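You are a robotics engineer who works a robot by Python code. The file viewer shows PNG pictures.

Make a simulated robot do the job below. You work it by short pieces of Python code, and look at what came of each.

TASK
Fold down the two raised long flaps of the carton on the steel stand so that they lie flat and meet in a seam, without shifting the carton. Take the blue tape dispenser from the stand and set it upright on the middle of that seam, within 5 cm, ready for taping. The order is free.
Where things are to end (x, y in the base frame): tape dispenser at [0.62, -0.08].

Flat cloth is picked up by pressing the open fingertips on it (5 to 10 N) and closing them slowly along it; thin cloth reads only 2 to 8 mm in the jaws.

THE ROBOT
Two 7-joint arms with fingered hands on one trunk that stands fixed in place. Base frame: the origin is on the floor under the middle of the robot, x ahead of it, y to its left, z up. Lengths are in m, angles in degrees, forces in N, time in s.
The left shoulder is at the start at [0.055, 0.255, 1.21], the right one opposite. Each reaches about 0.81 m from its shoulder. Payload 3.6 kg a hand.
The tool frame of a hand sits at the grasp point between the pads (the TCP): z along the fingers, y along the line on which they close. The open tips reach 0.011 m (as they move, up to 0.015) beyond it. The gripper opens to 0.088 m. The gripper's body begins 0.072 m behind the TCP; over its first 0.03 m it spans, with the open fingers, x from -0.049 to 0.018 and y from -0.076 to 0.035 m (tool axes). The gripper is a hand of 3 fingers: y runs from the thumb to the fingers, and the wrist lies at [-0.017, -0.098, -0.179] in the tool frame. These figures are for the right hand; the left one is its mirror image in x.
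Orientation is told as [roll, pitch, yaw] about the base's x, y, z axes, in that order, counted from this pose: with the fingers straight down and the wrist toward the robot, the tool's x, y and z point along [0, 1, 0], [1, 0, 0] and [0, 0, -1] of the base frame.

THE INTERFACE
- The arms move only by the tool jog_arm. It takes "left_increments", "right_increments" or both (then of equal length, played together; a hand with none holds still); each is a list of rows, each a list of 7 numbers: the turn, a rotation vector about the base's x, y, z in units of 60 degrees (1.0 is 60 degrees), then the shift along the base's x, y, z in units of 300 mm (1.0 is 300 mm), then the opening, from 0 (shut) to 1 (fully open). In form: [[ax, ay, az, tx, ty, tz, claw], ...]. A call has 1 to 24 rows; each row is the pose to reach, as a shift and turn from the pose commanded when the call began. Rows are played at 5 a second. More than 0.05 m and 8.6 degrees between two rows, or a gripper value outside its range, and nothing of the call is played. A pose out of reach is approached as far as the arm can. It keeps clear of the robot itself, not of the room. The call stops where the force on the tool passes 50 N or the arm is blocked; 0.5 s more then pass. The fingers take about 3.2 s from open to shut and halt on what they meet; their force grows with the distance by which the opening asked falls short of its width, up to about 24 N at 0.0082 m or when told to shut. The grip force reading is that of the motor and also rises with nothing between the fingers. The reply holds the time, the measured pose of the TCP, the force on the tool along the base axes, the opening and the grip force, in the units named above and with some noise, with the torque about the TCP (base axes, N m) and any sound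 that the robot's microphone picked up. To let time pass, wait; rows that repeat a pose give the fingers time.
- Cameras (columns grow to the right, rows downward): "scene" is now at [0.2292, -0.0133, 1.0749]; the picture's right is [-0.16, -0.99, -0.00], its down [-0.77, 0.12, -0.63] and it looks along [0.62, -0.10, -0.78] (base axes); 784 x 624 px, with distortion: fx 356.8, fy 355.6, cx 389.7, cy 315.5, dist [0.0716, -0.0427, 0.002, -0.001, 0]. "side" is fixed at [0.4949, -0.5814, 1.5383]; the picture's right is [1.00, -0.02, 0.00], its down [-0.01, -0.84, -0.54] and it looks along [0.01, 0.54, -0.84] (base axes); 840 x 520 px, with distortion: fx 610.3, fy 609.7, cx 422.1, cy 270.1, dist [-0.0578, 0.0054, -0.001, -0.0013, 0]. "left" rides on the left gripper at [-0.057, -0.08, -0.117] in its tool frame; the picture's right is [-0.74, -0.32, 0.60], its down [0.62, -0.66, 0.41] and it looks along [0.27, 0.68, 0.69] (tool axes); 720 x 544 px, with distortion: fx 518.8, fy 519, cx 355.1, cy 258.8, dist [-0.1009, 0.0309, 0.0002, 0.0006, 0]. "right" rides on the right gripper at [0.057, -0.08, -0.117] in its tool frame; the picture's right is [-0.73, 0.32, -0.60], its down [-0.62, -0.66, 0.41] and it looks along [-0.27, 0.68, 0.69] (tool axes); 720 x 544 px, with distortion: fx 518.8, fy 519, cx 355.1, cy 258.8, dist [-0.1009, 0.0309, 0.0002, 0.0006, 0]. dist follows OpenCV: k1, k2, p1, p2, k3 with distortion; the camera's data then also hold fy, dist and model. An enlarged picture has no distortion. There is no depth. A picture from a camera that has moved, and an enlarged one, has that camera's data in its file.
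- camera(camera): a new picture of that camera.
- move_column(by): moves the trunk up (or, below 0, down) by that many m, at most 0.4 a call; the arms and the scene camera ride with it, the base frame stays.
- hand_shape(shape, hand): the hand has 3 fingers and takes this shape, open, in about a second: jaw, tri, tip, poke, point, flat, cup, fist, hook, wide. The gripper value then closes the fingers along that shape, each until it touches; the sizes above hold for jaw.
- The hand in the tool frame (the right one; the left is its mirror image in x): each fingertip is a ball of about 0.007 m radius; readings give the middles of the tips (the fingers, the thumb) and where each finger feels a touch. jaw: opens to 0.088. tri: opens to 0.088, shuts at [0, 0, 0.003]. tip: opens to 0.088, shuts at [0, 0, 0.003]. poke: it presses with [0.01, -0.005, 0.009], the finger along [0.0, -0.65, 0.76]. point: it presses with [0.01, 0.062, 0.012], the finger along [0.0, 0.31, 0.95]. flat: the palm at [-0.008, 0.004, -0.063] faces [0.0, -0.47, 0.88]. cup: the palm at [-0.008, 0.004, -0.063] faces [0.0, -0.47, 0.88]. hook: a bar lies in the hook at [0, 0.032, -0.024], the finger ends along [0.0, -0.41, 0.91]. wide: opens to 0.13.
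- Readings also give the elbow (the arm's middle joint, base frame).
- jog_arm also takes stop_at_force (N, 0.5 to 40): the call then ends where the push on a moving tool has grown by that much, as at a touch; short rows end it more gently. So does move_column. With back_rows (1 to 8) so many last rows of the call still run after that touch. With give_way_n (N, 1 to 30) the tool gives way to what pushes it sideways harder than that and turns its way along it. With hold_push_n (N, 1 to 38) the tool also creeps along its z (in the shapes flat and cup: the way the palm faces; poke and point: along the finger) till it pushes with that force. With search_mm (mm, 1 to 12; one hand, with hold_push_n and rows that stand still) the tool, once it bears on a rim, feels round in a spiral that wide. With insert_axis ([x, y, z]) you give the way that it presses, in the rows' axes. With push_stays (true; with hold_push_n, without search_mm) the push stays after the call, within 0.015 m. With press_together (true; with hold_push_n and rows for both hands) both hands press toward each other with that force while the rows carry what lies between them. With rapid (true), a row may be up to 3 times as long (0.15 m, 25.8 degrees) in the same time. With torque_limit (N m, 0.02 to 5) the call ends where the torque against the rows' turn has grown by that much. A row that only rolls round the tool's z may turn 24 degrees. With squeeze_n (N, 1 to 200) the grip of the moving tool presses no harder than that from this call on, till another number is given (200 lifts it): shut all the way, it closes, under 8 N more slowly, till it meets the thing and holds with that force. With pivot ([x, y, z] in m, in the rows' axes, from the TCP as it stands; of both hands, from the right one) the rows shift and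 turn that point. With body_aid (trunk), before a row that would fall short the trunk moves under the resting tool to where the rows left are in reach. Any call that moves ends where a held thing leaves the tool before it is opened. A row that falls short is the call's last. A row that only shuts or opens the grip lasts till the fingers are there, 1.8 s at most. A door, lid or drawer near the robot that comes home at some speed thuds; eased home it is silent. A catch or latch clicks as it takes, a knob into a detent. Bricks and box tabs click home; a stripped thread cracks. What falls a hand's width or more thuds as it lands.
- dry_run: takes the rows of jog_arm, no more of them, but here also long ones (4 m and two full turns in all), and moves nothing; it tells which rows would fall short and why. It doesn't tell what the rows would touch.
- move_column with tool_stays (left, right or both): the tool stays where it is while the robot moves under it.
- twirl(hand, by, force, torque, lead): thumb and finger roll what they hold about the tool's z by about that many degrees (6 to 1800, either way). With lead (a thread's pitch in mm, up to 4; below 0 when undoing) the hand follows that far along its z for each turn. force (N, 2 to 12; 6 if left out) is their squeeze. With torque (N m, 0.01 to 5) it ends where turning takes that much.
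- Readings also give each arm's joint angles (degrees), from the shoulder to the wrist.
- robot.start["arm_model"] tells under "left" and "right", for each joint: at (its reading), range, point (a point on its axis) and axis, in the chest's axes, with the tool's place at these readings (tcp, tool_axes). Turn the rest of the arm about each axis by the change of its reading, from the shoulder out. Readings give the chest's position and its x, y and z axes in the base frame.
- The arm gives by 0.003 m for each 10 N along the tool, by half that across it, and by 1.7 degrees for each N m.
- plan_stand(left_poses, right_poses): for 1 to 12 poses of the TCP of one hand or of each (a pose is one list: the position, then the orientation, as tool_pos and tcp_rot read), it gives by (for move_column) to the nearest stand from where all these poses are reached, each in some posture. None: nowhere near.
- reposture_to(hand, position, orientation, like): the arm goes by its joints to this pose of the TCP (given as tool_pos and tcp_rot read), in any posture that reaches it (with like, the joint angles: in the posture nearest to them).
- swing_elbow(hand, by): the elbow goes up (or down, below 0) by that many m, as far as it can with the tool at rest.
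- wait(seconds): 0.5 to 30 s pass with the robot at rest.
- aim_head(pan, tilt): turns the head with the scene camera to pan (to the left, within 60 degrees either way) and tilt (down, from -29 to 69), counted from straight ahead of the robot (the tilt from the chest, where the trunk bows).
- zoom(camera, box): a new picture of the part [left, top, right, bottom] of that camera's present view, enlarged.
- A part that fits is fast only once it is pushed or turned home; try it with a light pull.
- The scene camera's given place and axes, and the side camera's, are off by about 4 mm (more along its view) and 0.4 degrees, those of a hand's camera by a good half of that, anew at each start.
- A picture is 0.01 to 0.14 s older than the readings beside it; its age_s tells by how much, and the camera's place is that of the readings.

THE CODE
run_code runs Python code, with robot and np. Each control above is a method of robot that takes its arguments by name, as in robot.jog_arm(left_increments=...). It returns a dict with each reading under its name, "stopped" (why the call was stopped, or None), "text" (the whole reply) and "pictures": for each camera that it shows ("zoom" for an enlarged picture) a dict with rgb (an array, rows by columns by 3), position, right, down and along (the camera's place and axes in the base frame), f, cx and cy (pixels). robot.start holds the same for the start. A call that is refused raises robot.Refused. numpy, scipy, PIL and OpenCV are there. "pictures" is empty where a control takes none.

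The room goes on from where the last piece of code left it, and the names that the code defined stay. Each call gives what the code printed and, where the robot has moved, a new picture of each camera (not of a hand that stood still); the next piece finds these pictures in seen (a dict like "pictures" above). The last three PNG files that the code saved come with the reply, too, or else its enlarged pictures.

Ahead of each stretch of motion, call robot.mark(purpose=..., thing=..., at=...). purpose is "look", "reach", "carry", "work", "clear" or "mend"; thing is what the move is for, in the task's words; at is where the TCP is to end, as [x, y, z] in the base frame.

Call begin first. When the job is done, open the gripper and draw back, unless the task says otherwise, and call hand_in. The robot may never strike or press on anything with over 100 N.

Request:
begin()

```text
The code runs in /workdir/runs/start0.
t: 0.0
left_tool_pos: [0.4766, 0.0762, 0.99]
left_tcp_rot: [0.1, 0.1, 0.0]
left_force: [-0.3, 0.0, -0.4]
left_wrist_torque: [0.02, 0.04, 0.0]
left_opening: 0.0879
left_grasp_force: 0.0
left_shape: jaw
left_fingertips: [[-0.0101, 0.0505, 0.0032], [0.0097, 0.0505, 0.0025], [-0.0003, -0.0512, 0.0014]]
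left_joint angles: [40.5, 4.2, -36.2, 117.9, 2.5, -114.0, 37.4]
left_elbow: [0.2559, 0.2593, 0.9679]
right_tool_pos: [0.5003, -0.277, 0.9943]
right_tcp_rot: [0.1, 0.1, 0.0]
right_force: [0.4, 0.2, 0.6]
right_wrist_torque: [0.03, -0.04, -0.01]
right_opening: 0.0875
right_grasp_force: 0.1
right_shape: jaw
right_fingertips: [[0.01, 0.051, 0.0033], [-0.0101, 0.0512, 0.0023], [-0.0001, -0.0513, 0.001]]
right_joint angles: [40.3, 43.5, -26.1, 120.7, 37.2, -94.7, 38.9]
right_elbow: [0.2078, -0.4639, 1.0312]
trunk travel left (down, up): [-0.353, 0.405]
chest position: [0.0386, -0.0005, 1.2111]
chest axes: [[0.9956, -0.0003, -0.0942], [0.0004, 1.0, 0.0008], [0.0942, -0.0008, 0.9956]]
head pan, tilt: [-9.2, 50.7]
at 0 s; pictures: scene, right, left, side
```

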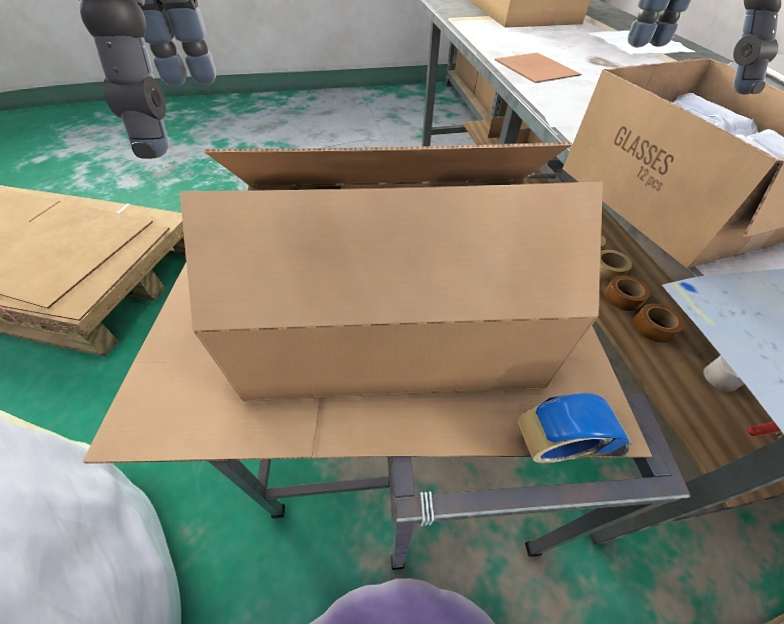

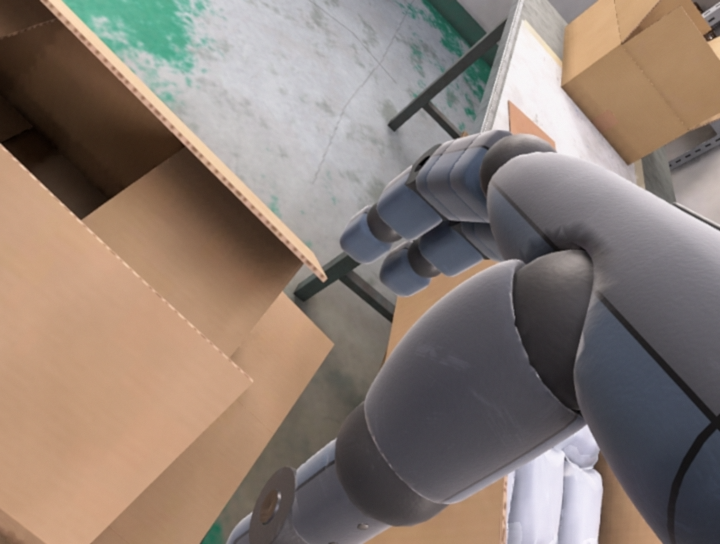

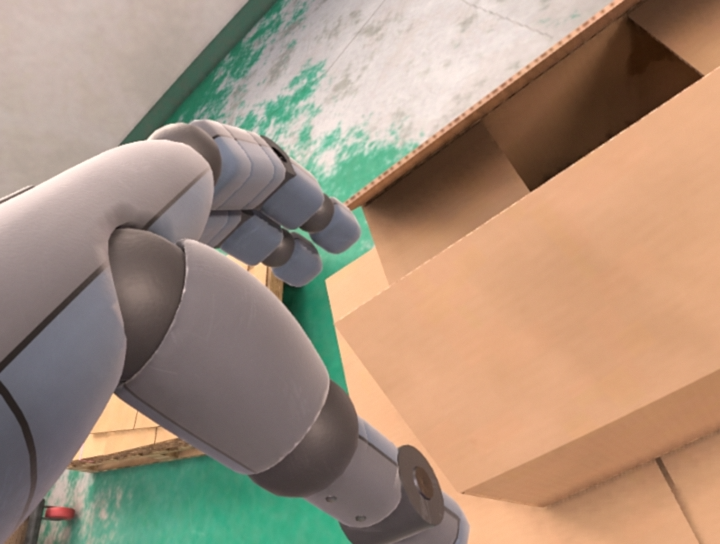

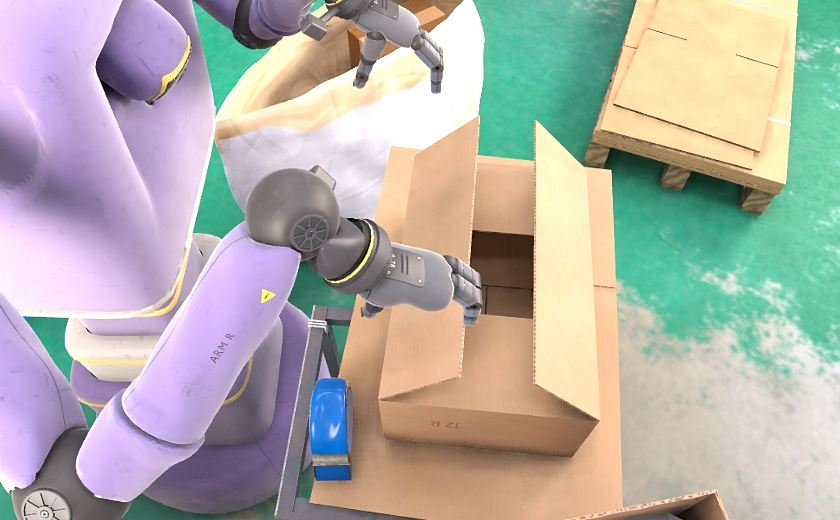

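```python
import cv2, json
from PIL import Image
S=robot.start
print(S.keys())
for k,p in S['pictures'].items():
    print(k,{a:(b if a!='rgb' else b.shape) for a,b in p.items()})
print(S['arm_model'])
for k,p in S['pictures'].items():
    Image.fromarray(p['rgb']).save(f'/tmp/s_{k}.jpg')
z1=robot.zoom(camera='scene',box=[490,370,660,490])
z2=robot.zoom(camera='side',box=[270,360,410,500])
print({a:(b if a!='rgb' else b.shape) for a,b in z1['pictures']['zoom'].items()})
```

```text
dict_keys(['stopped', 'text', 't', 'left_tool_pos', 'left_tcp_rot', 'left_force', 'left_wrist_torque', 'left_opening', 'left_grasp_force', 'left_shape', 'left_fingertips', 'left_joint angles', 'left_elbow', 'right_tool_pos', 'right_tcp_rot', 'right_force', 'right_wrist_torque', 'right_opening', 'right_grasp_force', 'right_shape', 'right_fingertips', 'right_joint angles', 'right_elbow', 'trunk travel left (down, up)', 'chest position', 'chest axes', 'head pan, tilt', 'pictures', 'arm_model'])
scene {'position': array([ 0.2292, -0.0133,  1.0749]), 'right': array([-1.609e-01, -9.870e-01, -3.000e-04]), 'down': array([-0.7652,  0.1249, -0.6316]), 'along': array([ 0.6234, -0.1014, -0.7753]), 'f': 356.8, 'cx': 389.7, 'cy': 315.5, 'fy': 355.6, 'dist': array([ 0.0716, -0.0427,  0.002 , -0.001 ,  0.    ]), 'model': 'radial', 'age_s': 0.04, 'rgb': (624, 784, 3)}
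right {'position': array([ 0.4199, -0.2187,  1.1099]), 'right': array([ 0.3209, -0.734 ,  0.5986]), 'down': array([-0.6653, -0.6245, -0.409 ]), 'along': array([ 0.674 , -0.267 , -0.6887]), 'f': 518.8, 'cx': 355.1, 'cy': 258.8, 'fy': 519.0, 'dist': array([-0.1009,  0.0309,  0.0002,  0.0006,  0.    ]), 'model': 'radial', 'age_s': 0.034, 'rgb': (544, 720, 3)}
left {'position': array([0.3969, 0.0204, 1.1083]), 'right': array([-0.3206, -0.7337, -0.5992]), 'down': array([-0.6645,  0.6249, -0.4097]), 'along': array([ 0.675 ,  0.2668, -0.6879]), 'f': 518.8, 'cx': 355.1, 'cy': 258.8, 'fy': 519.0, 'dist': array([-0.1009,  0.0309,  0.0002,  0.0006,  0.    ]), 'model': 'radial', 'age_s': 0.046, 'rgb': (544, 720, 3)}
side {'position': array([ 0.4949, -0.5814,  1.5383]), 'right': array([ 0.9998, -0.0176,  0.    ]), 'down': array([-0.0148, -0.8394, -0.5433]), 'along': array([ 0.0096,  0.5432, -0.8395]), 'f': 610.3, 'cx': 422.1, 'cy': 270.1, 'fy': 609.7, 'dist': array([-0.0578,  0.0054, -0.001 , -0.0013,  0.    ]), 'model': 'radial', 'age_s': 0.108, 'rgb': (520, 840, 3)}
{'left': {'at': [40.51, 4.16, -36.22, 117.92, 2.49, -113.96, 37.36], 'range': [[-66.0, 170.0], [-23.0, 147.0], [-147.0, 147.0], [2.0, 144.0], [-164.0, 164.0], [-115.0, 115.0], [-172.0, 172.0]], 'point': [[0.0163, 0.1875, 0.0005], [0.0163, 0.2555, 0.0004], [0.0772, 0.2622, -0.0704], [0.2378, 0.2608, -0.2212], [0.2873, 0.2035, -0.161], [0.3384, 0.095, -0.0062], [0.3756, 0.095, -0.0468]], 'axis': [[-0.0001, -1.0, 0.0007], [0.7583, 0.0004, 0.6519], [-0.6502, -0.0719, 0.7563], [-0.4099, -0.805, -0.4289], [-0.2608, 0.5541, -0.7905], [-0.4475, -0.795, -0.4096], [-0.6758, 0.0006, 0.7371]], 'slides': [False, False, False, False, False, False, False], 'tcp': [0.453, 0.0781, -0.1749], 'tool_axes': [[0.0003, 1.0, -0.0006], [0.9954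, -0.0002, 0.0961], [0.0961, -0.0006, -0.9954]]}, 'right': {'at': [40.31, 43.55, -26.13, 120.67, 37.19, -94.68, 38.87], 'range': [[-66.0, 170.0], [-23.0, 147.0], [-147.0, 147.0], [2.0, 144.0], [-164.0, 164.0], [-115.0, 115.0], [-172.0, 172.0]], 'point': [[0.0163, -0.1857, 0.0008], [0.0163, -0.2537, 0.0008], [0.0603, -0.3182, -0.0507], [0.1887, -0.4595, -0.1608], [0.2612, -0.4143, -0.1156], [0.3624, -0.2916, -0.0013], [0.3996, -0.2917, -0.0418]], 'axis': [[-0.0001, -1.0, 0.0007], [-0.7606, -0.0004, -0.6493], [0.4705, -0.6894, -0.5507], [-0.0666, -0.6501, 0.7569], [0.5167, 0.6265, 0.5836], [0.4629, -0.7778, 0.4251], [0.6757, -0.0009, -0.7372]], 'slides': [False, False, False, False, False, False, False], 'tcp': [0.477, -0.2751, -0.17], 'tool_axes': [[-0.0003, 1.0, -0.0015], [0.9954, 0.0004, 0.0959], [0.0959, -0.0014, -0.9954]]}}
{'position': array([ 0.2292, -0.0133,  1.0749]), 'right': array([-1.609e-01, -9.870e-01, -3.000e-04]), 'down': array([-0.7652,  0.1249, -0.6316]), 'along': array([ 0.6234, -0.1014, -0.7753]), 'f': 1694.3, 'cx': -468.1, 'cy': -218.2, 'age_s': 0.04, 'rgb': (630, 784, 3)}
at 0 s; pictures: 002_zoom.png, 003_zoom.png
```

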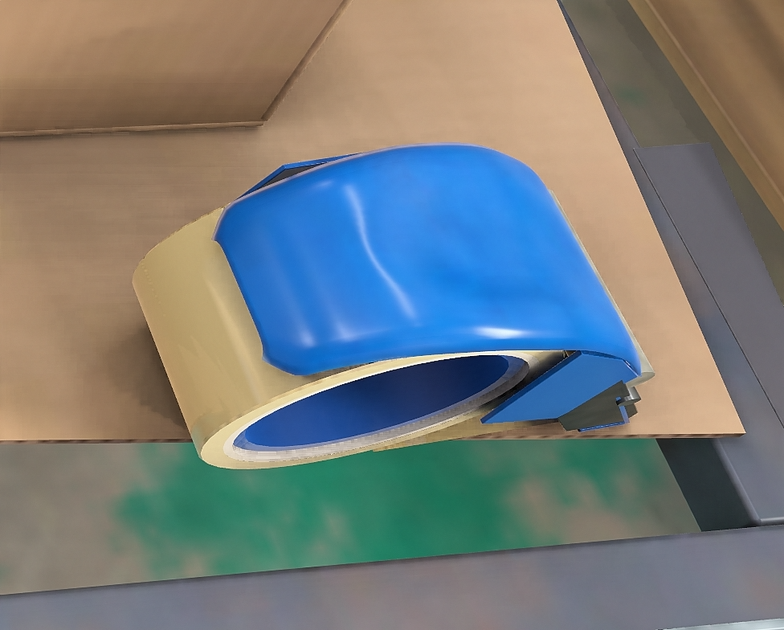

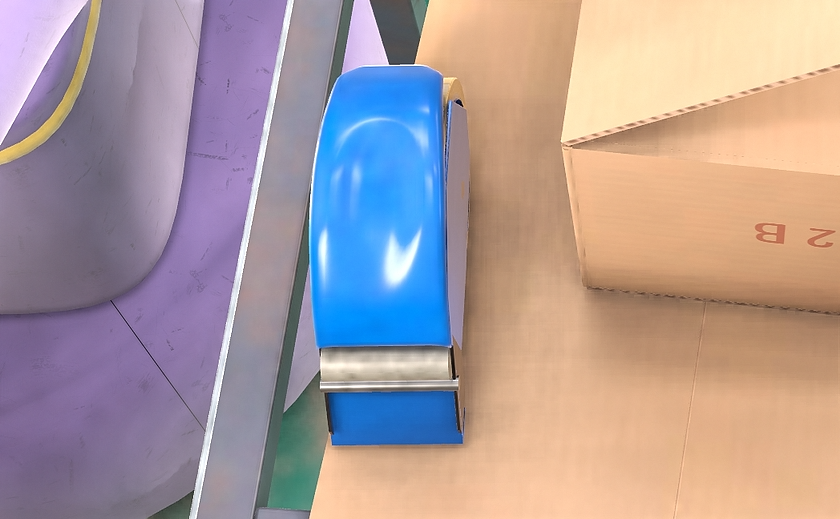

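```python
P0=S['pictures']
def ray(p,u,v):
    K=np.array([[p['f'],0,p['cx']],[0,p.get('fy',p['f']),p['cy']],[0,0,1.]])
    d=p.get('dist',None)
    if d is None: n=np.array([(u-p['cx'])/p['f'],(v-p['cy'])/p.get('fy',p['f'])])
    else: n=cv2.undistortPoints(np.array([[[u,v]]],float),K,np.array(d,float))[0,0]
    r=p['right']*n[0]+p['down']*n[1]+p['along']
    return np.array(p['position']),r/np.linalg.norm(r)
def tri(*obs):
    A=np.zeros((3,3));b=np.zeros(3);R=[]
    for p,u,v in obs:
        o,d=ray(p,u,v);M=np.eye(3)-np.outer(d,d);A+=M;b+=M@o;R.append((o,M))
    x=np.linalg.solve(A,b)
    return x.round(4),[round(float(np.linalg.norm(M@(x-o))),4) for o,M in R]
def onz(p,u,v,z):
    o,d=ray(p,u,v);return (o+d*(z-o[2])/d[2]).round(4)
def proj(p,X):
    X=np.atleast_2d(X)-p['position']
    c=np.stack([X@p['right'],X@p['down'],X@p['along']],1)
    K=np.array([[p['f'],0,p['cx']],[0,p.get('fy',p['f']),p['cy']],[0,0,1.]])
    d=np.array(p.get('dist',np.zeros(5)),float)
    return cv2.projectPoints(c,np.zeros(3),np.zeros(3),K,d)[0][:,0]
sc,sd,lf,rt=P0['scene'],P0['side'],P0['left'],P0['right']
print('near flap tip L',tri((sc,181,192),(sd,479,116),(lf,336,322)))
print('near flap tip R',tri((sc,602,182),(sd,461,376),(rt,253,380)))
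print('far flap tip L',tri((sc,206,151),(sd,536,121)))
print('far flap tip R',tri((sc,570,144),(sd,535,384),(rt,325,279)))
print('near hinge L',tri((sc,194,331),(sd,415,154)))
print('near hinge R',tri((sc,598,317),(sd,379,400)))
print('near bottom R',tri((sc,546,387),(sd,384,437)))
print('far hinge R',tri((sd,599,420),(rt,302,262)))
z3=robot.zoom(camera='side',box=[360,300,630,480])
z4=robot.zoom(camera='side',box=[380,100,630,270])
z5=robot.zoom(camera='scene',box=[160,120,640,420])
```

```text
near flap tip L (array([0.5994, 0.1453, 0.8641]), [0.0015, 0.0019, 0.0032])
near flap tip R (array([ 0.5454, -0.2941,  0.8622]), [0.0014, 0.0011, 0.002])
far flap tip L (array([0.6876, 0.1342, 0.8615]), [0.0001, 0.0001])
far flap tip R (array([ 0.6342, -0.3044,  0.8598]), [0.0018, 0.0015, 0.0016])
near hinge L (array([0.4952, 0.1583, 0.7621]), [0.0018, 0.0018])
near hinge R (array([ 0.4429, -0.2838,  0.7599]), [0.0004, 0.0004])
near bottom R (array([ 0.4419, -0.2819,  0.5957]), [0.0016, 0.0016])
far hinge R (array([ 0.7374, -0.3135,  0.7388]), [0.0033, 0.0033])
at 0 s; pictures: 004_zoom.png, 005_zoom.png, 006_zoom.png
```

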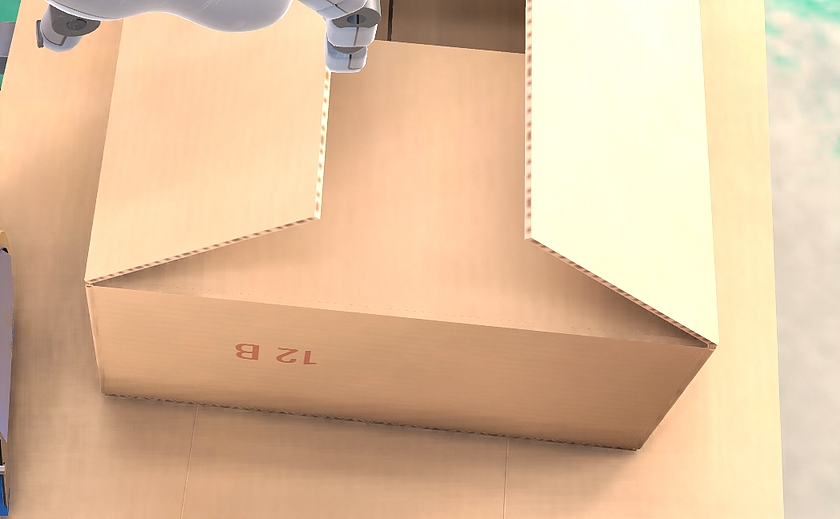

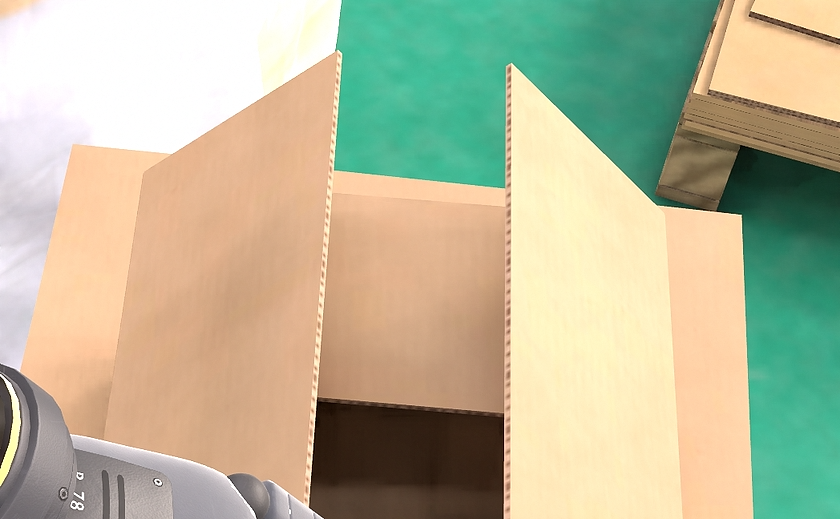

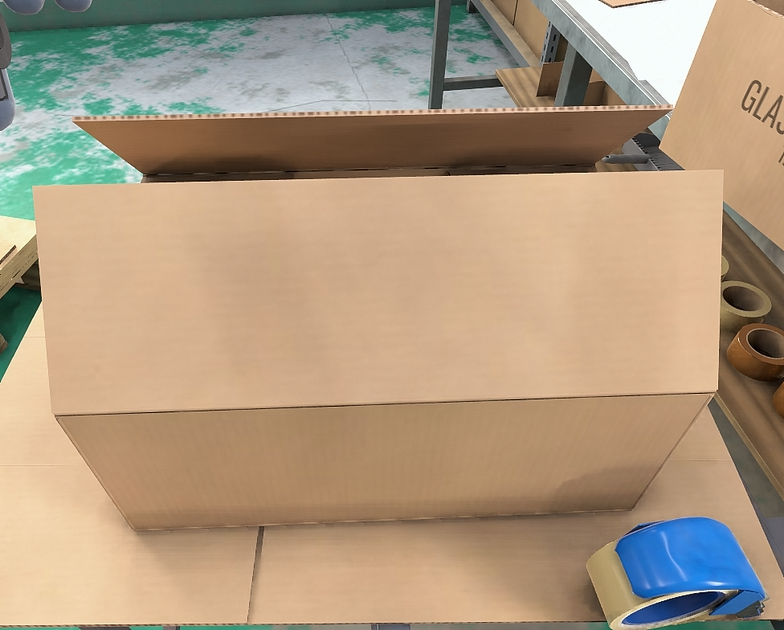

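```python
Z1=z1['pictures']['zoom'];Z2=z2['pictures']['zoom'];Z3=z3['pictures']['zoom'];Z4=z4['pictures']['zoom'];Z5=z5['pictures']['zoom']
print('near hinge R',tri((Z5,716,392),(Z3,87,284)))
print('near hinge L',tri((Z5,54,415),(Z4,143,173)))
print('near bottom R',tri((Z5,633,509),(Z3,103,394),(Z1,263,124),(Z2,585,287)))
print('near tip R',tri((Z5,723,170),(Z3,318,216)))
print('near tip L',tri((Z5,33,186),(Z4,337,51)))
print('far tip R',tri((Z5,673,105),(Z3,528,237)))
print('far tip L',tri((Z5,73,118),(Z4,510,64)))
print('far hinge R',onz(Z3,716,346,0.76),'far hinge L',onz(Z4,665,210,0.76),'far bottom R',onz(Z3,638,449,0.596))
print('near bottom L',onz(Z5,135,529,0.596))
print('hood back far',tri((Z1,215,240),(Z2,428,66)))
print('hood back near',tri((Z1,264,355),(Z2,358,66)))
print('foot',onz(Z2,332,445,0.598),onz(Z2,463,444,0.598),onz(Z1,630,423,0.598),onz(Z1,580,431,0.598))
print('hood front near',tri((Z1,640,375),(Z2,318,346)))
print('blade near',tri((Z1,637,398),(Z2,320,387)))
a=robot.zoom(camera='scene',box=[505,375,645,475])['pictures']['zoom']
b=robot.zoom(camera='side',box=[285,370,385,490])['pictures']['zoom']
```

```text
near hinge R (array([ 0.4429, -0.2835,  0.7594]), [0.0005, 0.0005])
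near hinge L (array([0.4947, 0.1575, 0.7609]), [0.0004, 0.0004])
near bottom R (array([ 0.4423, -0.283 ,  0.5918]), [0.0012, 0.0011, 0.0012, 0.001])
near tip R (array([ 0.5454, -0.2954,  0.8633]), [0.0001, 0.0001])
near tip L (array([0.5971, 0.1454, 0.8638]), [0.0005, 0.0005])
far tip R (array([ 0.6329, -0.3055,  0.8635]), [0.001, 0.001])
far tip L (array([0.6865, 0.1348, 0.863 ]), [0.0003, 0.0003])
far hinge R [ 0.7337 -0.3191  0.76  ] far hinge L [0.7892 0.1253 0.76  ] far bottom R [ 0.7317 -0.3201  0.596 ]
near bottom L [0.4933 0.1553 0.596 ]
hood back far (array([ 0.3792, -0.213 ,  0.6696]), [0.0006, 0.0006])
hood back near (array([ 0.3497, -0.2126,  0.6694]), [0.0004, 0.0004])
foot [ 0.3386 -0.3494  0.598 ] [ 0.3925 -0.3499  0.598 ] [ 0.3371 -0.3394  0.598 ] [ 0.3373 -0.3246  0.598 ]
hood front near (array([ 0.3377, -0.3205,  0.64  ]), [0.0008, 0.0008])
blade near (array([ 0.3368, -0.331 ,  0.6194]), [0.0014, 0.0014])
at 0 s; pictures: 007_zoom.png, 008_zoom.png
```

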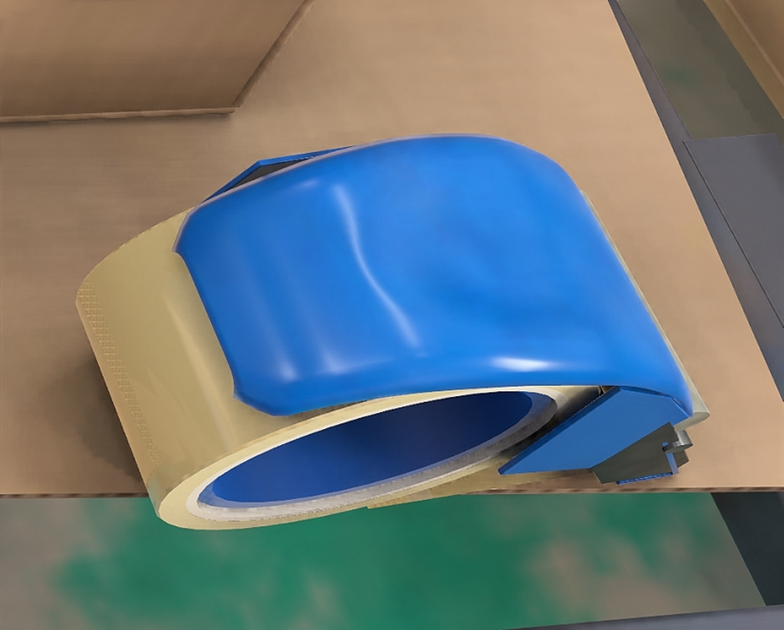

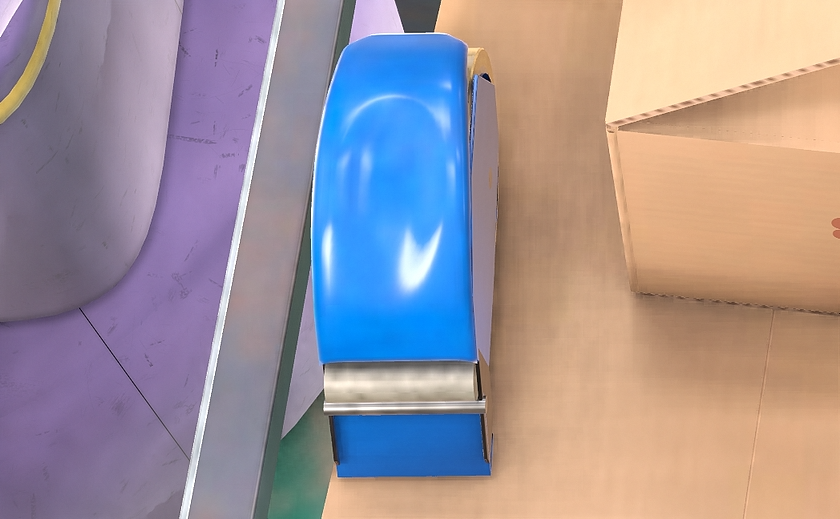

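```python
def onx(p,u,v,x):
    o,d=ray(p,u,v);return (o+d*(x-o[0])/d[0]).round(4)
def fitc(P):
    A=np.c_[2*P,np.ones(len(P))];s=np.linalg.lstsq(A,(P**2).sum(1),rcond=None)[0];r=np.sqrt(s[2]+s[0]**2+s[1]**2)
    return s[:2].round(4),round(r,4),np.abs(np.linalg.norm(P-s[:2],axis=1)-r).max().round(4)
inner=[(197,498),(215,473),(260,447),(330,421),(400,403),(470,393),(520,393),(533,403),(510,428),(450,457),(380,482),(300,501),(230,508)]
outer=[(159,512),(175,483),(220,450),(190,528),(260,528),(340,514),(420,489),(490,462)]
print(fitc(np.array([onx(a,u,v,0.340)[1:] for u,v in inner])))
print(fitc(np.array([onx(a,u,v,0.340)[1:] for u,v in outer])))
print('near plate',[onx(a,u,v,0.337) for u,v in [(502,474),(617,388),(667,392),(692,418),(590,468),(603,484),(676,476)]])
print('hood near edge',[onx(a,u,v,0.339) for u,v in [(275,415),(350,400),(450,387),(550,384),(620,386),(690,415)]])
print('far plate', [onx(b,u,v,0.392) for u,v in [(477,76),(495,88),(498,200),(492,350),(490,475),(476,360)]])
print('far plate sc',[onx(a,u,v,0.392) for u,v in [(260,160),(345,147),(205,200)]])
print(tri((a,260,160),(b,477,76)))
# rectified side view on plane x=.34
ys=np.linspace(-0.17,-0.37,800);zs=np.linspace(0.74,0.58,640)
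Y,Zz=np.meshgrid(ys,zs)
uv=proj(a,np.c_[np.full(Y.size,0.34),Y.ravel(),Zz.ravel()]).reshape(640,800,2).astype(np.float32)
im=cv2.remap(a['rgb'],uv[...,0],uv[...,1],cv2.INTER_LINEAR)
for y in np.arange(-0.18,-0.37,-0.02):
    u=int((-0.17-y)*4000);cv2.line(im,(u,0),(u,639),(255,255,255),1);cv2.putText(im,f'{y:.2f}',(u+2,14),0,0.45,(255,0,0),1)
for z in np.arange(0.6,0.74,0.02):
    v=int((0.74-z)*4000);cv2.line(im,(0,v),(799,v),(255,255,255),1);cv2.putText(im,f'{z:.2f}',(2,v-2),0,0.45,(255,0,0),1)
Image.fromarray(im).save('rect.png')
c=robot.zoom(camera='side',box=[220,140,500,340])['pictures']['zoom'];Image.fromarray(c['rgb']).save('rh.png')
d=robot.zoom(camera='side',box=[280,0,470,120])['pictures']['zoom'];Image.fromarray(d['rgb']).save('lh.png')
```

```text
(array([-0.2421,  0.6498]), np.float64(0.0317), np.float64(0.0024))
(array([-0.2447,  0.6471]), np.float64(0.0441), np.float64(0.0013))
near plate [array([ 0.337 , -0.2828,  0.6255]), array([ 0.337, -0.284,  0.675]), array([ 0.337 , -0.2994,  0.6662]), array([ 0.337 , -0.3173,  0.6437]), array([ 0.337 , -0.3073,  0.6176]), array([ 0.337 , -0.3186,  0.6015]), array([ 0.337, -0.339,  0.597])]
hood near edge [array([ 0.339 , -0.2084,  0.6884]), array([ 0.339 , -0.2229,  0.6898]), array([ 0.339 , -0.2443,  0.6873]), array([ 0.339 , -0.2694,  0.6781]), array([ 0.339 , -0.2891,  0.6686]), array([ 0.339 , -0.321 ,  0.6383])]
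far plate [array([ 0.392 , -0.2388,  0.6929]), array([ 0.392 , -0.2208,  0.6367]), array([ 0.392 , -0.2538,  0.6098]), array([ 0.392 , -0.3083,  0.6072]), array([ 0.392 , -0.349 ,  0.5955]), array([ 0.392 , -0.3256,  0.655 ])]
far plate sc [array([ 0.392 , -0.2329,  0.6807]), array([ 0.392 , -0.2519,  0.6806]), array([ 0.392 , -0.2264,  0.664 ])]
(array([ 0.3913, -0.2333,  0.6806]), [0.0009, 0.0009])
at 0 s; pictures: rect.png, rh.png, lh.png
```

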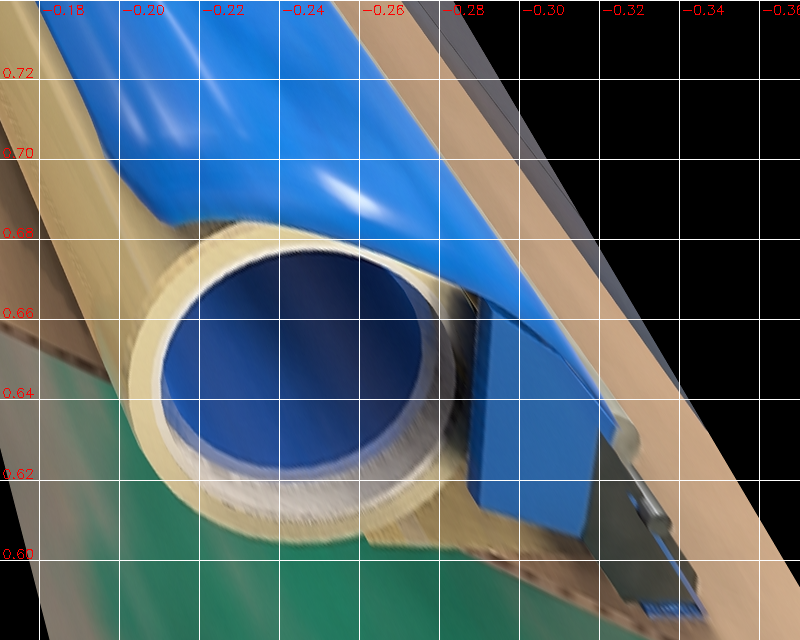

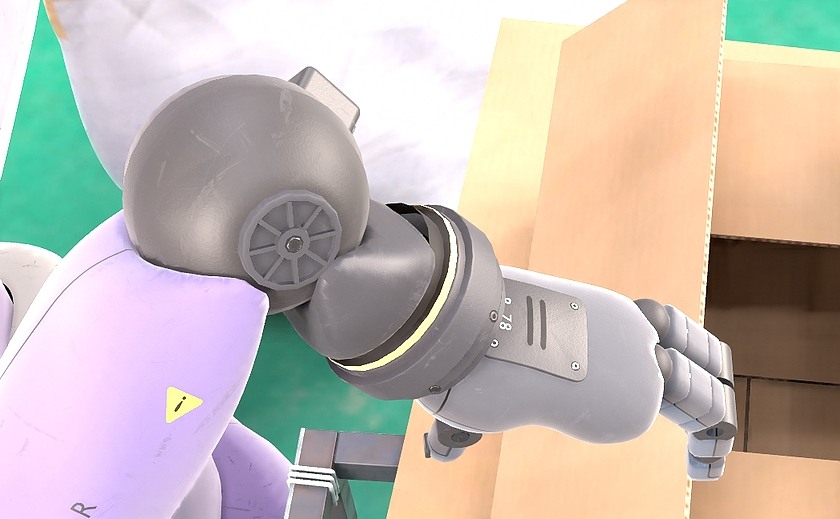

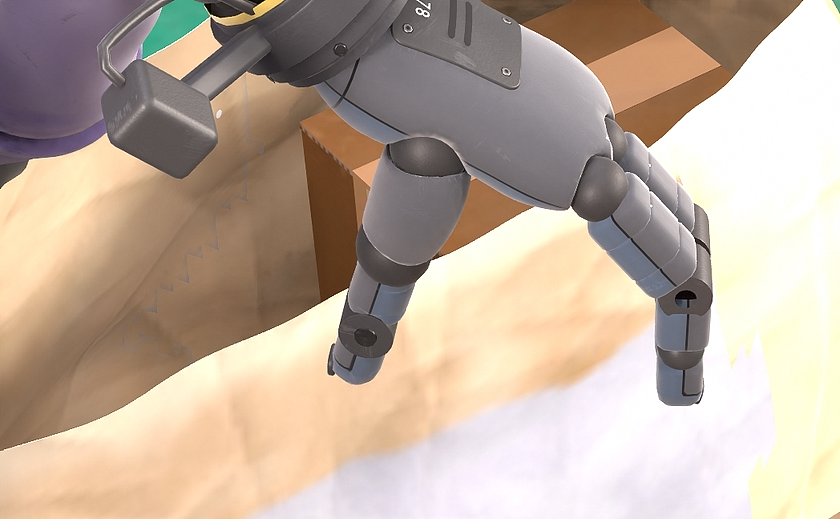

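```python
from scipy.spatial.transform import Rotation as Rot
C=np.array([0.6155,-0.0802]);U=np.array([0.1186,0.9929]);N=np.array([0.9929,-0.1186]);YAW=-6.8
cmd={h:dict(p=np.array(S[h+'_tool_pos'],float),R=Rot.from_euler('xyz',[0,0,0],degrees=True),g=1.0) for h in('left','right')}
def bez(P,t):
    P=[np.array(p,float) for p in P]
    while len(P)>1:P=[(1-t)*x+t*y for x,y in zip(P,P[1:])]
    return P[0]
def rows(h,pts,n,rpy=None,g=None,rot_end=1.0):
    c=cmd[h];R1=c['R'] if rpy is None else Rot.from_euler('xyz',rpy,degrees=True);g1=c['g'] if g is None else g
    rv=(R1*c['R'].inv()).as_rotvec(degrees=True)
    T=np.linspace(0,1,400);B=np.array([bez([c['p']]+list(pts),t) for t in T]);L=np.r_[0,np.cumsum(np.linalg.norm(np.diff(B,axis=0),axis=1))]
    out=[]
    for i in range(1,n+1):
        s=i/n;s=s*s*(3-2*s)
        p=np.array([np.interp(s*L[-1],L,B[:,k]) for k in range(3)]) if L[-1]>1e-6 else B[-1]
        q=min(1,s/rot_end)
        out.append([*(rv*q/60),*((p-c['p'])/0.3),c['g']+(g1-c['g'])*q])
    return [[float(x) for x in r] for r in out],dict(p=B[-1],R=R1,g=g1)
def go(h,pts,n,rpy=None,g=None,rot_end=1.0,**kw):
    r,new=rows(h,pts,n,rpy,g,rot_end)
    res=robot.jog_arm(**{h+'_increments':r},**kw)
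    if res['stopped']: new['p']=np.array(res[h+'_tool_pos'],float)
    cmd[h]=new
    print(res['text']);return res
PL=C+0.165*U
print(PL)
def row(h,p,yaw,g=1.0): return [0,0,yaw/60,*[float(x) for x in (np.array(p)-cmd[h]['p'])/0.3],g]
print(robot.dry_run(left_increments=[row('left',[*PL,0.92],YAW),row('left',[*PL,0.85],YAW),row('left',[*PL,0.75],YAW)])['text'])
PR=C-0.013*U
Lr=[row('left',[*PL,0.92],YAW)]+[row('left',[*PL,0.757],YAW)]*6
Rr=[row('right',cmd['right']['p'],0)]*2+[row('right',[0.365,-0.29,0.80],0),row('right',[0.365,-0.29,0.645],0),row('right',[0.37,-0.29,0.86],0),row('right',[*PR,0.87],YAW),row('right',[*PR,0.81],YAW)]
print(robot.dry_run(left_increments=Lr,right_increments=Rr)['text'])
```

```text
[0.635069  0.0836285]
every row is in reach
left fingertips at the last pose, as now bent (base frame): [[0.683, 0.069, 0.75], [0.686, 0.089, 0.75], [0.583, 0.091, 0.752]]
every row is in reach
left fingertips at the last pose, as now bent (base frame): [[0.683, 0.069, 0.757], [0.686, 0.089, 0.757], [0.583, 0.091, 0.759]]
right fingertips at the last pose, as now bent (base frame): [[0.665, -0.088, 0.808], [0.663, -0.108, 0.808], [0.563, -0.086, 0.81]]
at 0 s; pictures: scene, side
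```

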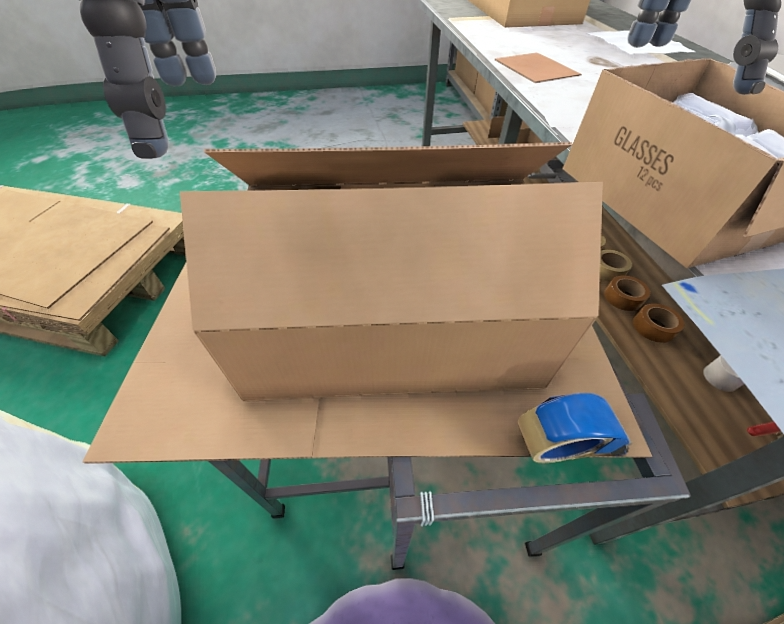

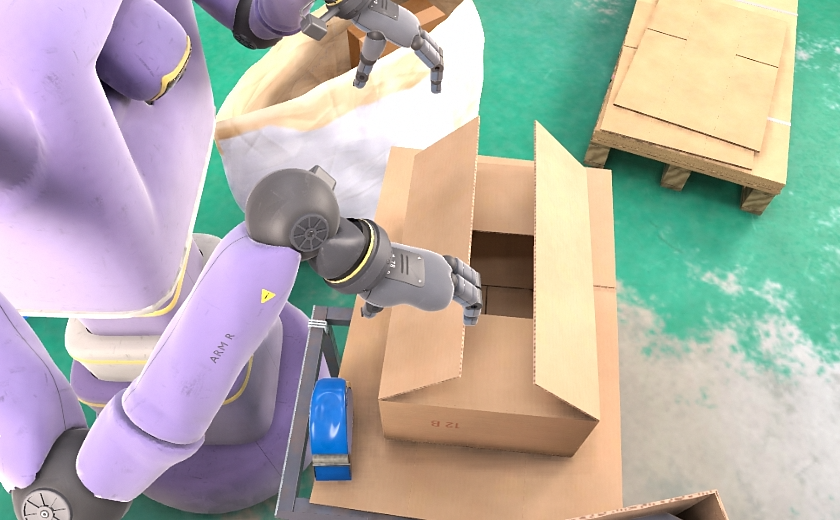

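```python
robot.mark(purpose='reach',thing='long flaps of the carton',at=[float(PL[0]),float(PL[1]),0.855])
r=robot.hand_shape(shape='wide',hand='left');print(r['left_fingertips'])
r=go('left',[[0.60,0.082,0.99],[*PL,0.95],[*PL,0.855]],10,rpy=[0,0,YAW],rot_end=0.8)
```

```text
[[-0.01, 0.0708, -0.0101], [0.01, 0.0712, -0.0099], [0.0023, -0.0709, -0.0113]]
t: 4.2
left_tool_pos: [0.634, 0.0837, 0.8577]
left_tcp_rot: [0.2, 0.0, -6.6]
left_force: [0.0, -1.1, -0.4]
left_wrist_torque: [-0.01, -0.01, 0.02]
left_opening: 0.1299
left_grasp_force: 0.0
left_shape: wide
left_fingertips: [[-0.0102, 0.0724, -0.0112], [0.0098, 0.0711, -0.0113], [0.0001, -0.0719, -0.0129]]
left_joint angles: [52.3, 7.5, -45.0, 68.5, 16.3, -68.5, 33.2]
left_elbow: [0.2973, 0.2729, 1.0135]
right_tool_pos: [0.5, -0.2767, 0.9955]
right_tcp_rot: [0.1, 0.1, 0.0]
right_force: [0.0, 0.1, 0.3]
right_wrist_torque: [-0.01, -0.01, 0.0]
right_opening: 0.0875
right_grasp_force: 0.1
right_shape: jaw
right_fingertips: [[0.01, 0.051, 0.0033], [-0.0101, 0.0512, 0.0023], [-0.0001, -0.0513, 0.001]]
right_joint angles: [40.4, 43.5, -26.1, 120.7, 37.3, -94.8, 38.9]
right_elbow: [0.2148, -0.4594, 1.0348]
left joints allow a turn about the tool's z of: [70.0, -70.0]
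trunk travel left (down, up): [-0.353, 0.405]
chest position: [0.039, -0.0004, 1.2111]
chest axes: [[0.9955, 0.0001, -0.0944], [0.0, 1.0, 0.0007], [0.0944, -0.0007, 0.9955]]
head pan, tilt: [-9.2, 50.7]
at 4 s; pictures: scene, left, side
```

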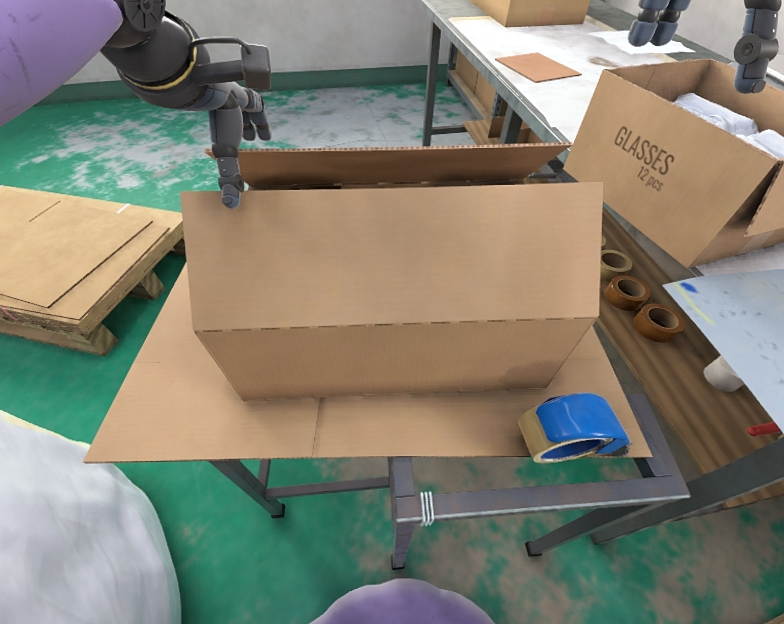

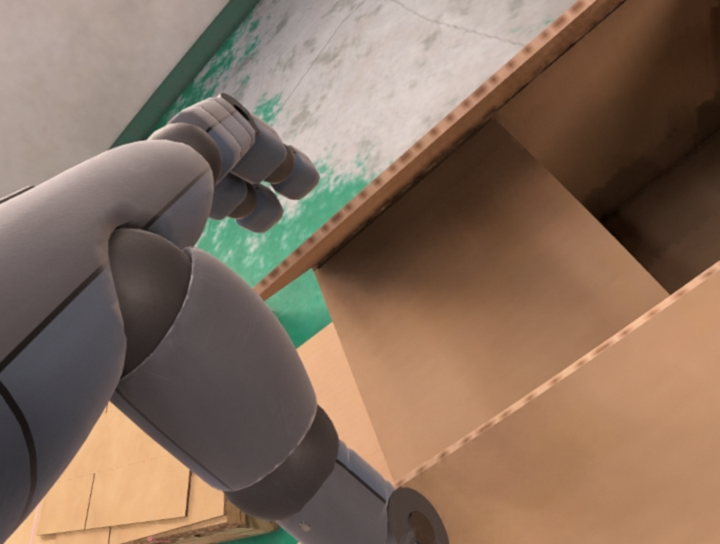

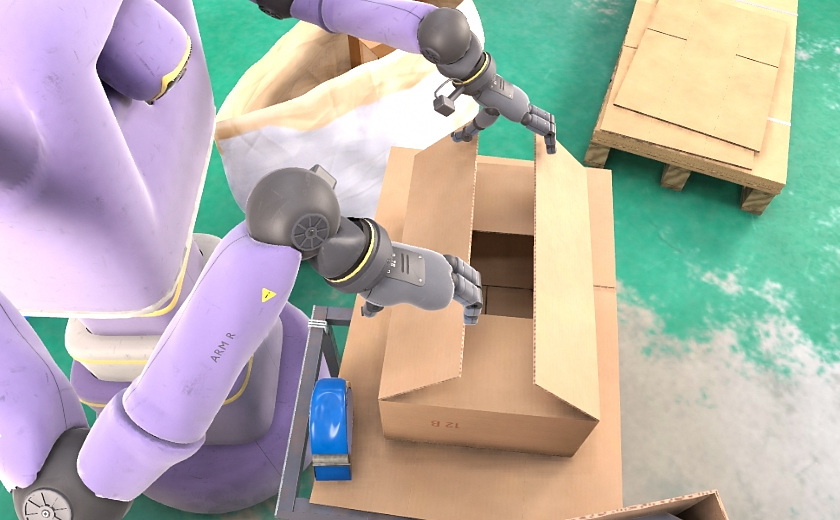

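```python
robot.mark(purpose='work',thing='long flaps of the carton',at=[float(PL[0]),float(PL[1]),0.759])
r=go('left',[[PL[0]+0.001,PL[1],0.760]],16,stop_at_force=15)
zz=robot.zoom(camera='side',box=[360,300,630,480])['pictures']['zoom']
zs=robot.zoom(camera='scene',box=[160,120,640,420])['pictures']['zoom']
```

```text
t: 8.9
left_tool_pos: [0.6349, 0.0847, 0.7626]
left_tcp_rot: [0.2, 0.0, -6.6]
left_force: [0.1, -0.3, 0.3]
left_wrist_torque: [-0.01, 0.01, -0.05]
left_opening: 0.1299
left_grasp_force: 0.0
left_shape: wide
left_fingertips: [[-0.0102, 0.0724, -0.0112], [0.0098, 0.0711, -0.0113], [0.0001, -0.0719, -0.0129]]
left_joint angles: [49.3, 2.8, -46.2, 50.4, 12.5, -51.1, 32.9]
left_elbow: [0.2876, 0.2502, 1.0007]
right_tool_pos: [0.4999, -0.2768, 0.9955]
right_tcp_rot: [0.1, 0.1, 0.0]
right_force: [-0.2, -0.4, -0.3]
right_wrist_torque: [0.0, -0.03, -0.01]
right_opening: 0.0875
right_grasp_force: 0.0
right_shape: jaw
right_fingertips: [[0.01, 0.051, 0.0033], [-0.0101, 0.0512, 0.0023], [-0.0001, -0.0513, 0.001]]
right_joint angles: [40.4, 43.5, -26.1, 120.7, 37.3, -94.8, 38.9]
right_elbow: [0.2148, -0.4594, 1.0348]
left joints allow a turn about the tool's z of: [40.0, -40.0]
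trunk travel left (down, up): [-0.353, 0.405]
chest position: [0.0389, -0.0005, 1.2111]
chest axes: [[0.9955, 0.0001, -0.0944], [0.0, 1.0, 0.0008], [0.0944, -0.0008, 0.9955]]
head pan, tilt: [-9.2, 50.7]
at 9 s; pictures: scene, left, side, 018_zoom.png, 019_zoom.png
```

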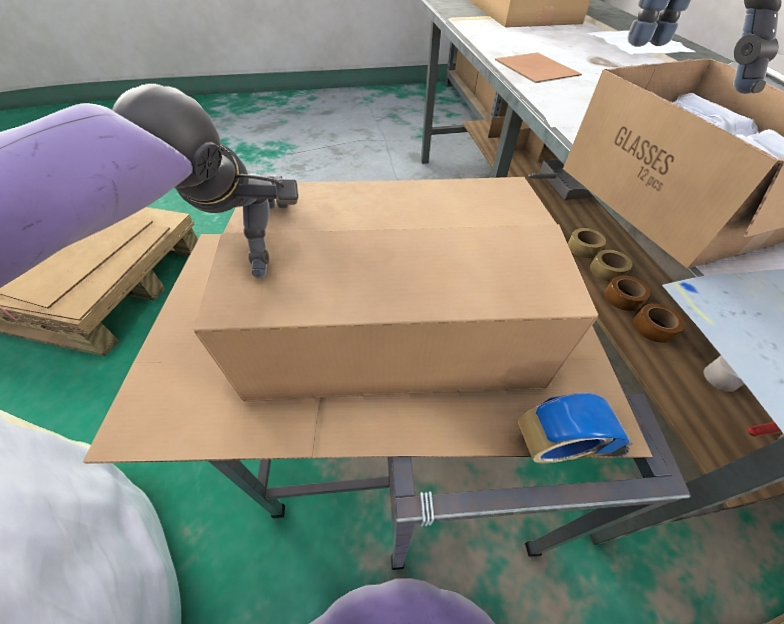

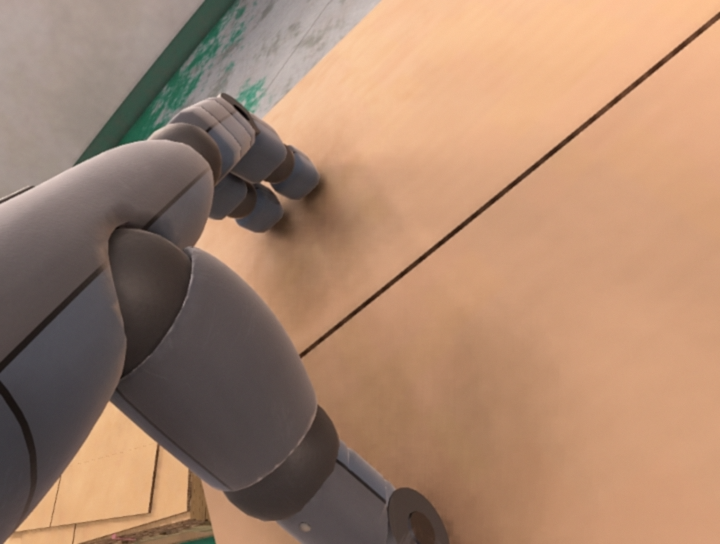

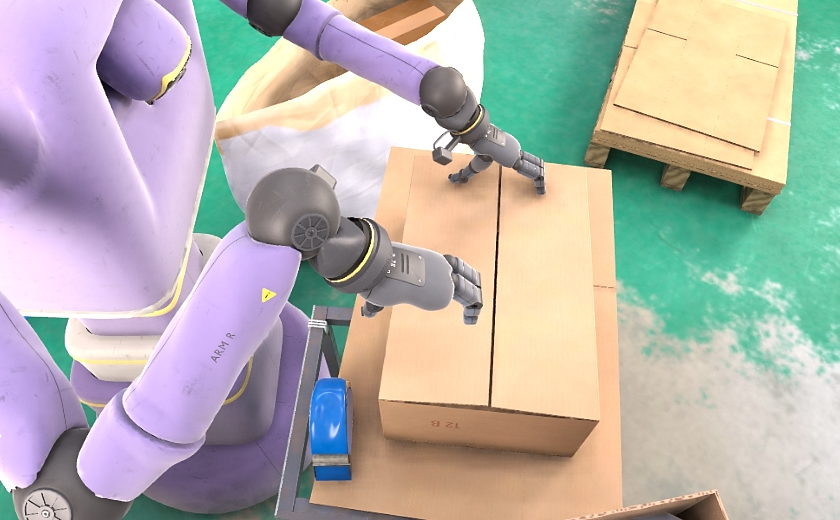

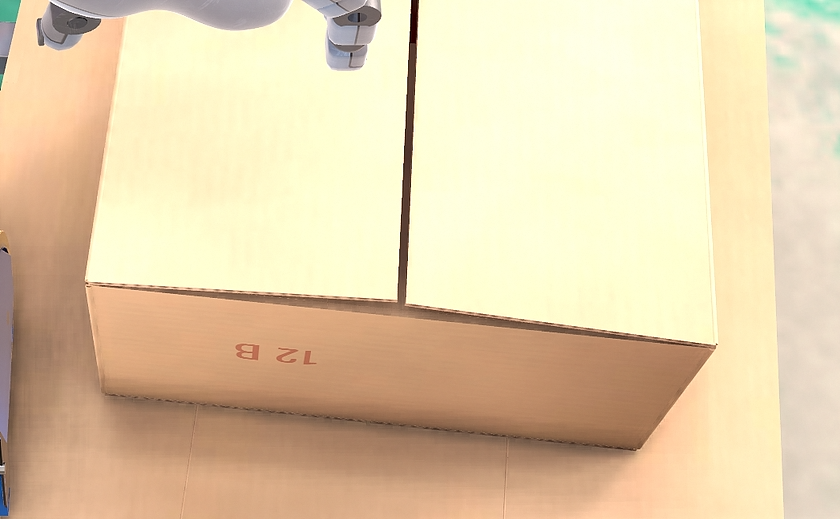

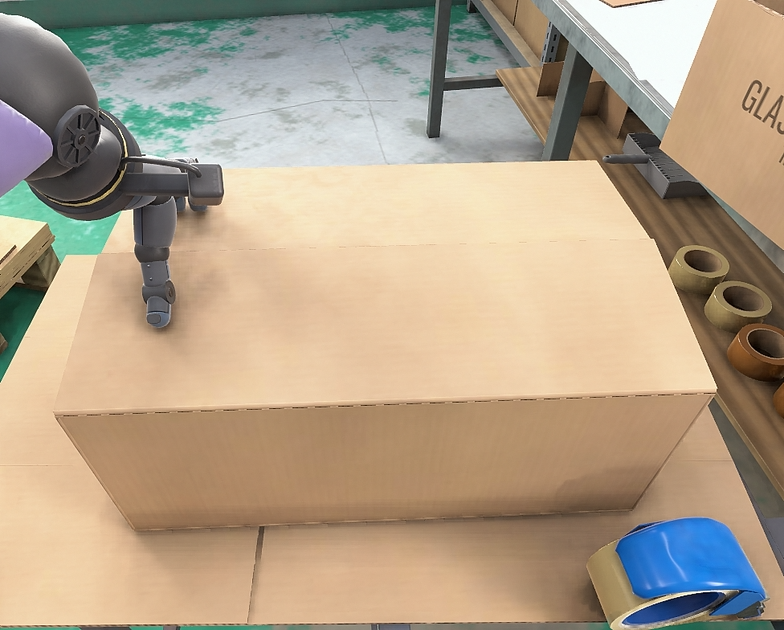

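```python
print(tri((zs,654,238),(zz,398,300)))
r=go('left',[[PL[0]+0.001,PL[1],0.7545]],4,stop_at_force=4)
zz=robot.zoom(camera='side',box=[360,300,630,480])['pictures']['zoom']
zs=robot.zoom(camera='scene',box=[160,120,640,420])['pictures']['zoom']
```

```text
(array([ 0.5869, -0.3006,  0.7783]), [0.0007, 0.0007])
t: 9.9
left_tool_pos: [0.635, 0.0854, 0.7577]
left_tcp_rot: [0.2, 0.0, -6.6]
left_force: [0.5, -0.1, 0.9]
left_wrist_torque: [0.0, 0.0, 0.01]
left_opening: 0.1299
left_grasp_force: 0.1
left_shape: wide
left_fingertips: [[-0.0102, 0.0724, -0.0112], [0.0098, 0.0711, -0.0113], [0.0001, -0.0719, -0.0129]]
left_joint angles: [49.3, 2.4, -46.2, 49.1, 12.3, -50.1, 32.9]
left_elbow: [0.2896, 0.2462, 1.0028]
right_tool_pos: [0.5, -0.2767, 0.9955]
right_tcp_rot: [0.1, 0.1, 0.0]
right_force: [0.7, -0.4, -0.1]
right_wrist_torque: [-0.02, 0.01, -0.02]
right_opening: 0.0875
right_grasp_force: 0.1
right_shape: jaw
right_fingertips: [[0.01, 0.051, 0.0033], [-0.0101, 0.0512, 0.0023], [-0.0001, -0.0513, 0.001]]
right_joint angles: [40.4, 43.5, -26.1, 120.7, 37.3, -94.8, 38.9]
right_elbow: [0.2148, -0.4594, 1.0348]
left joints allow a turn about the tool's z of: [40.0, -40.0]
trunk travel left (down, up): [-0.353, 0.405]
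chest position: [0.039, -0.0005, 1.2111]
chest axes: [[0.9955, 0.0001, -0.0944], [0.0, 1.0, 0.0007], [0.0944, -0.0007, 0.9955]]
head pan, tilt: [-9.2, 50.7]
at 10 s; pictures: scene, left, side, 022_zoom.png, 023_zoom.png
```

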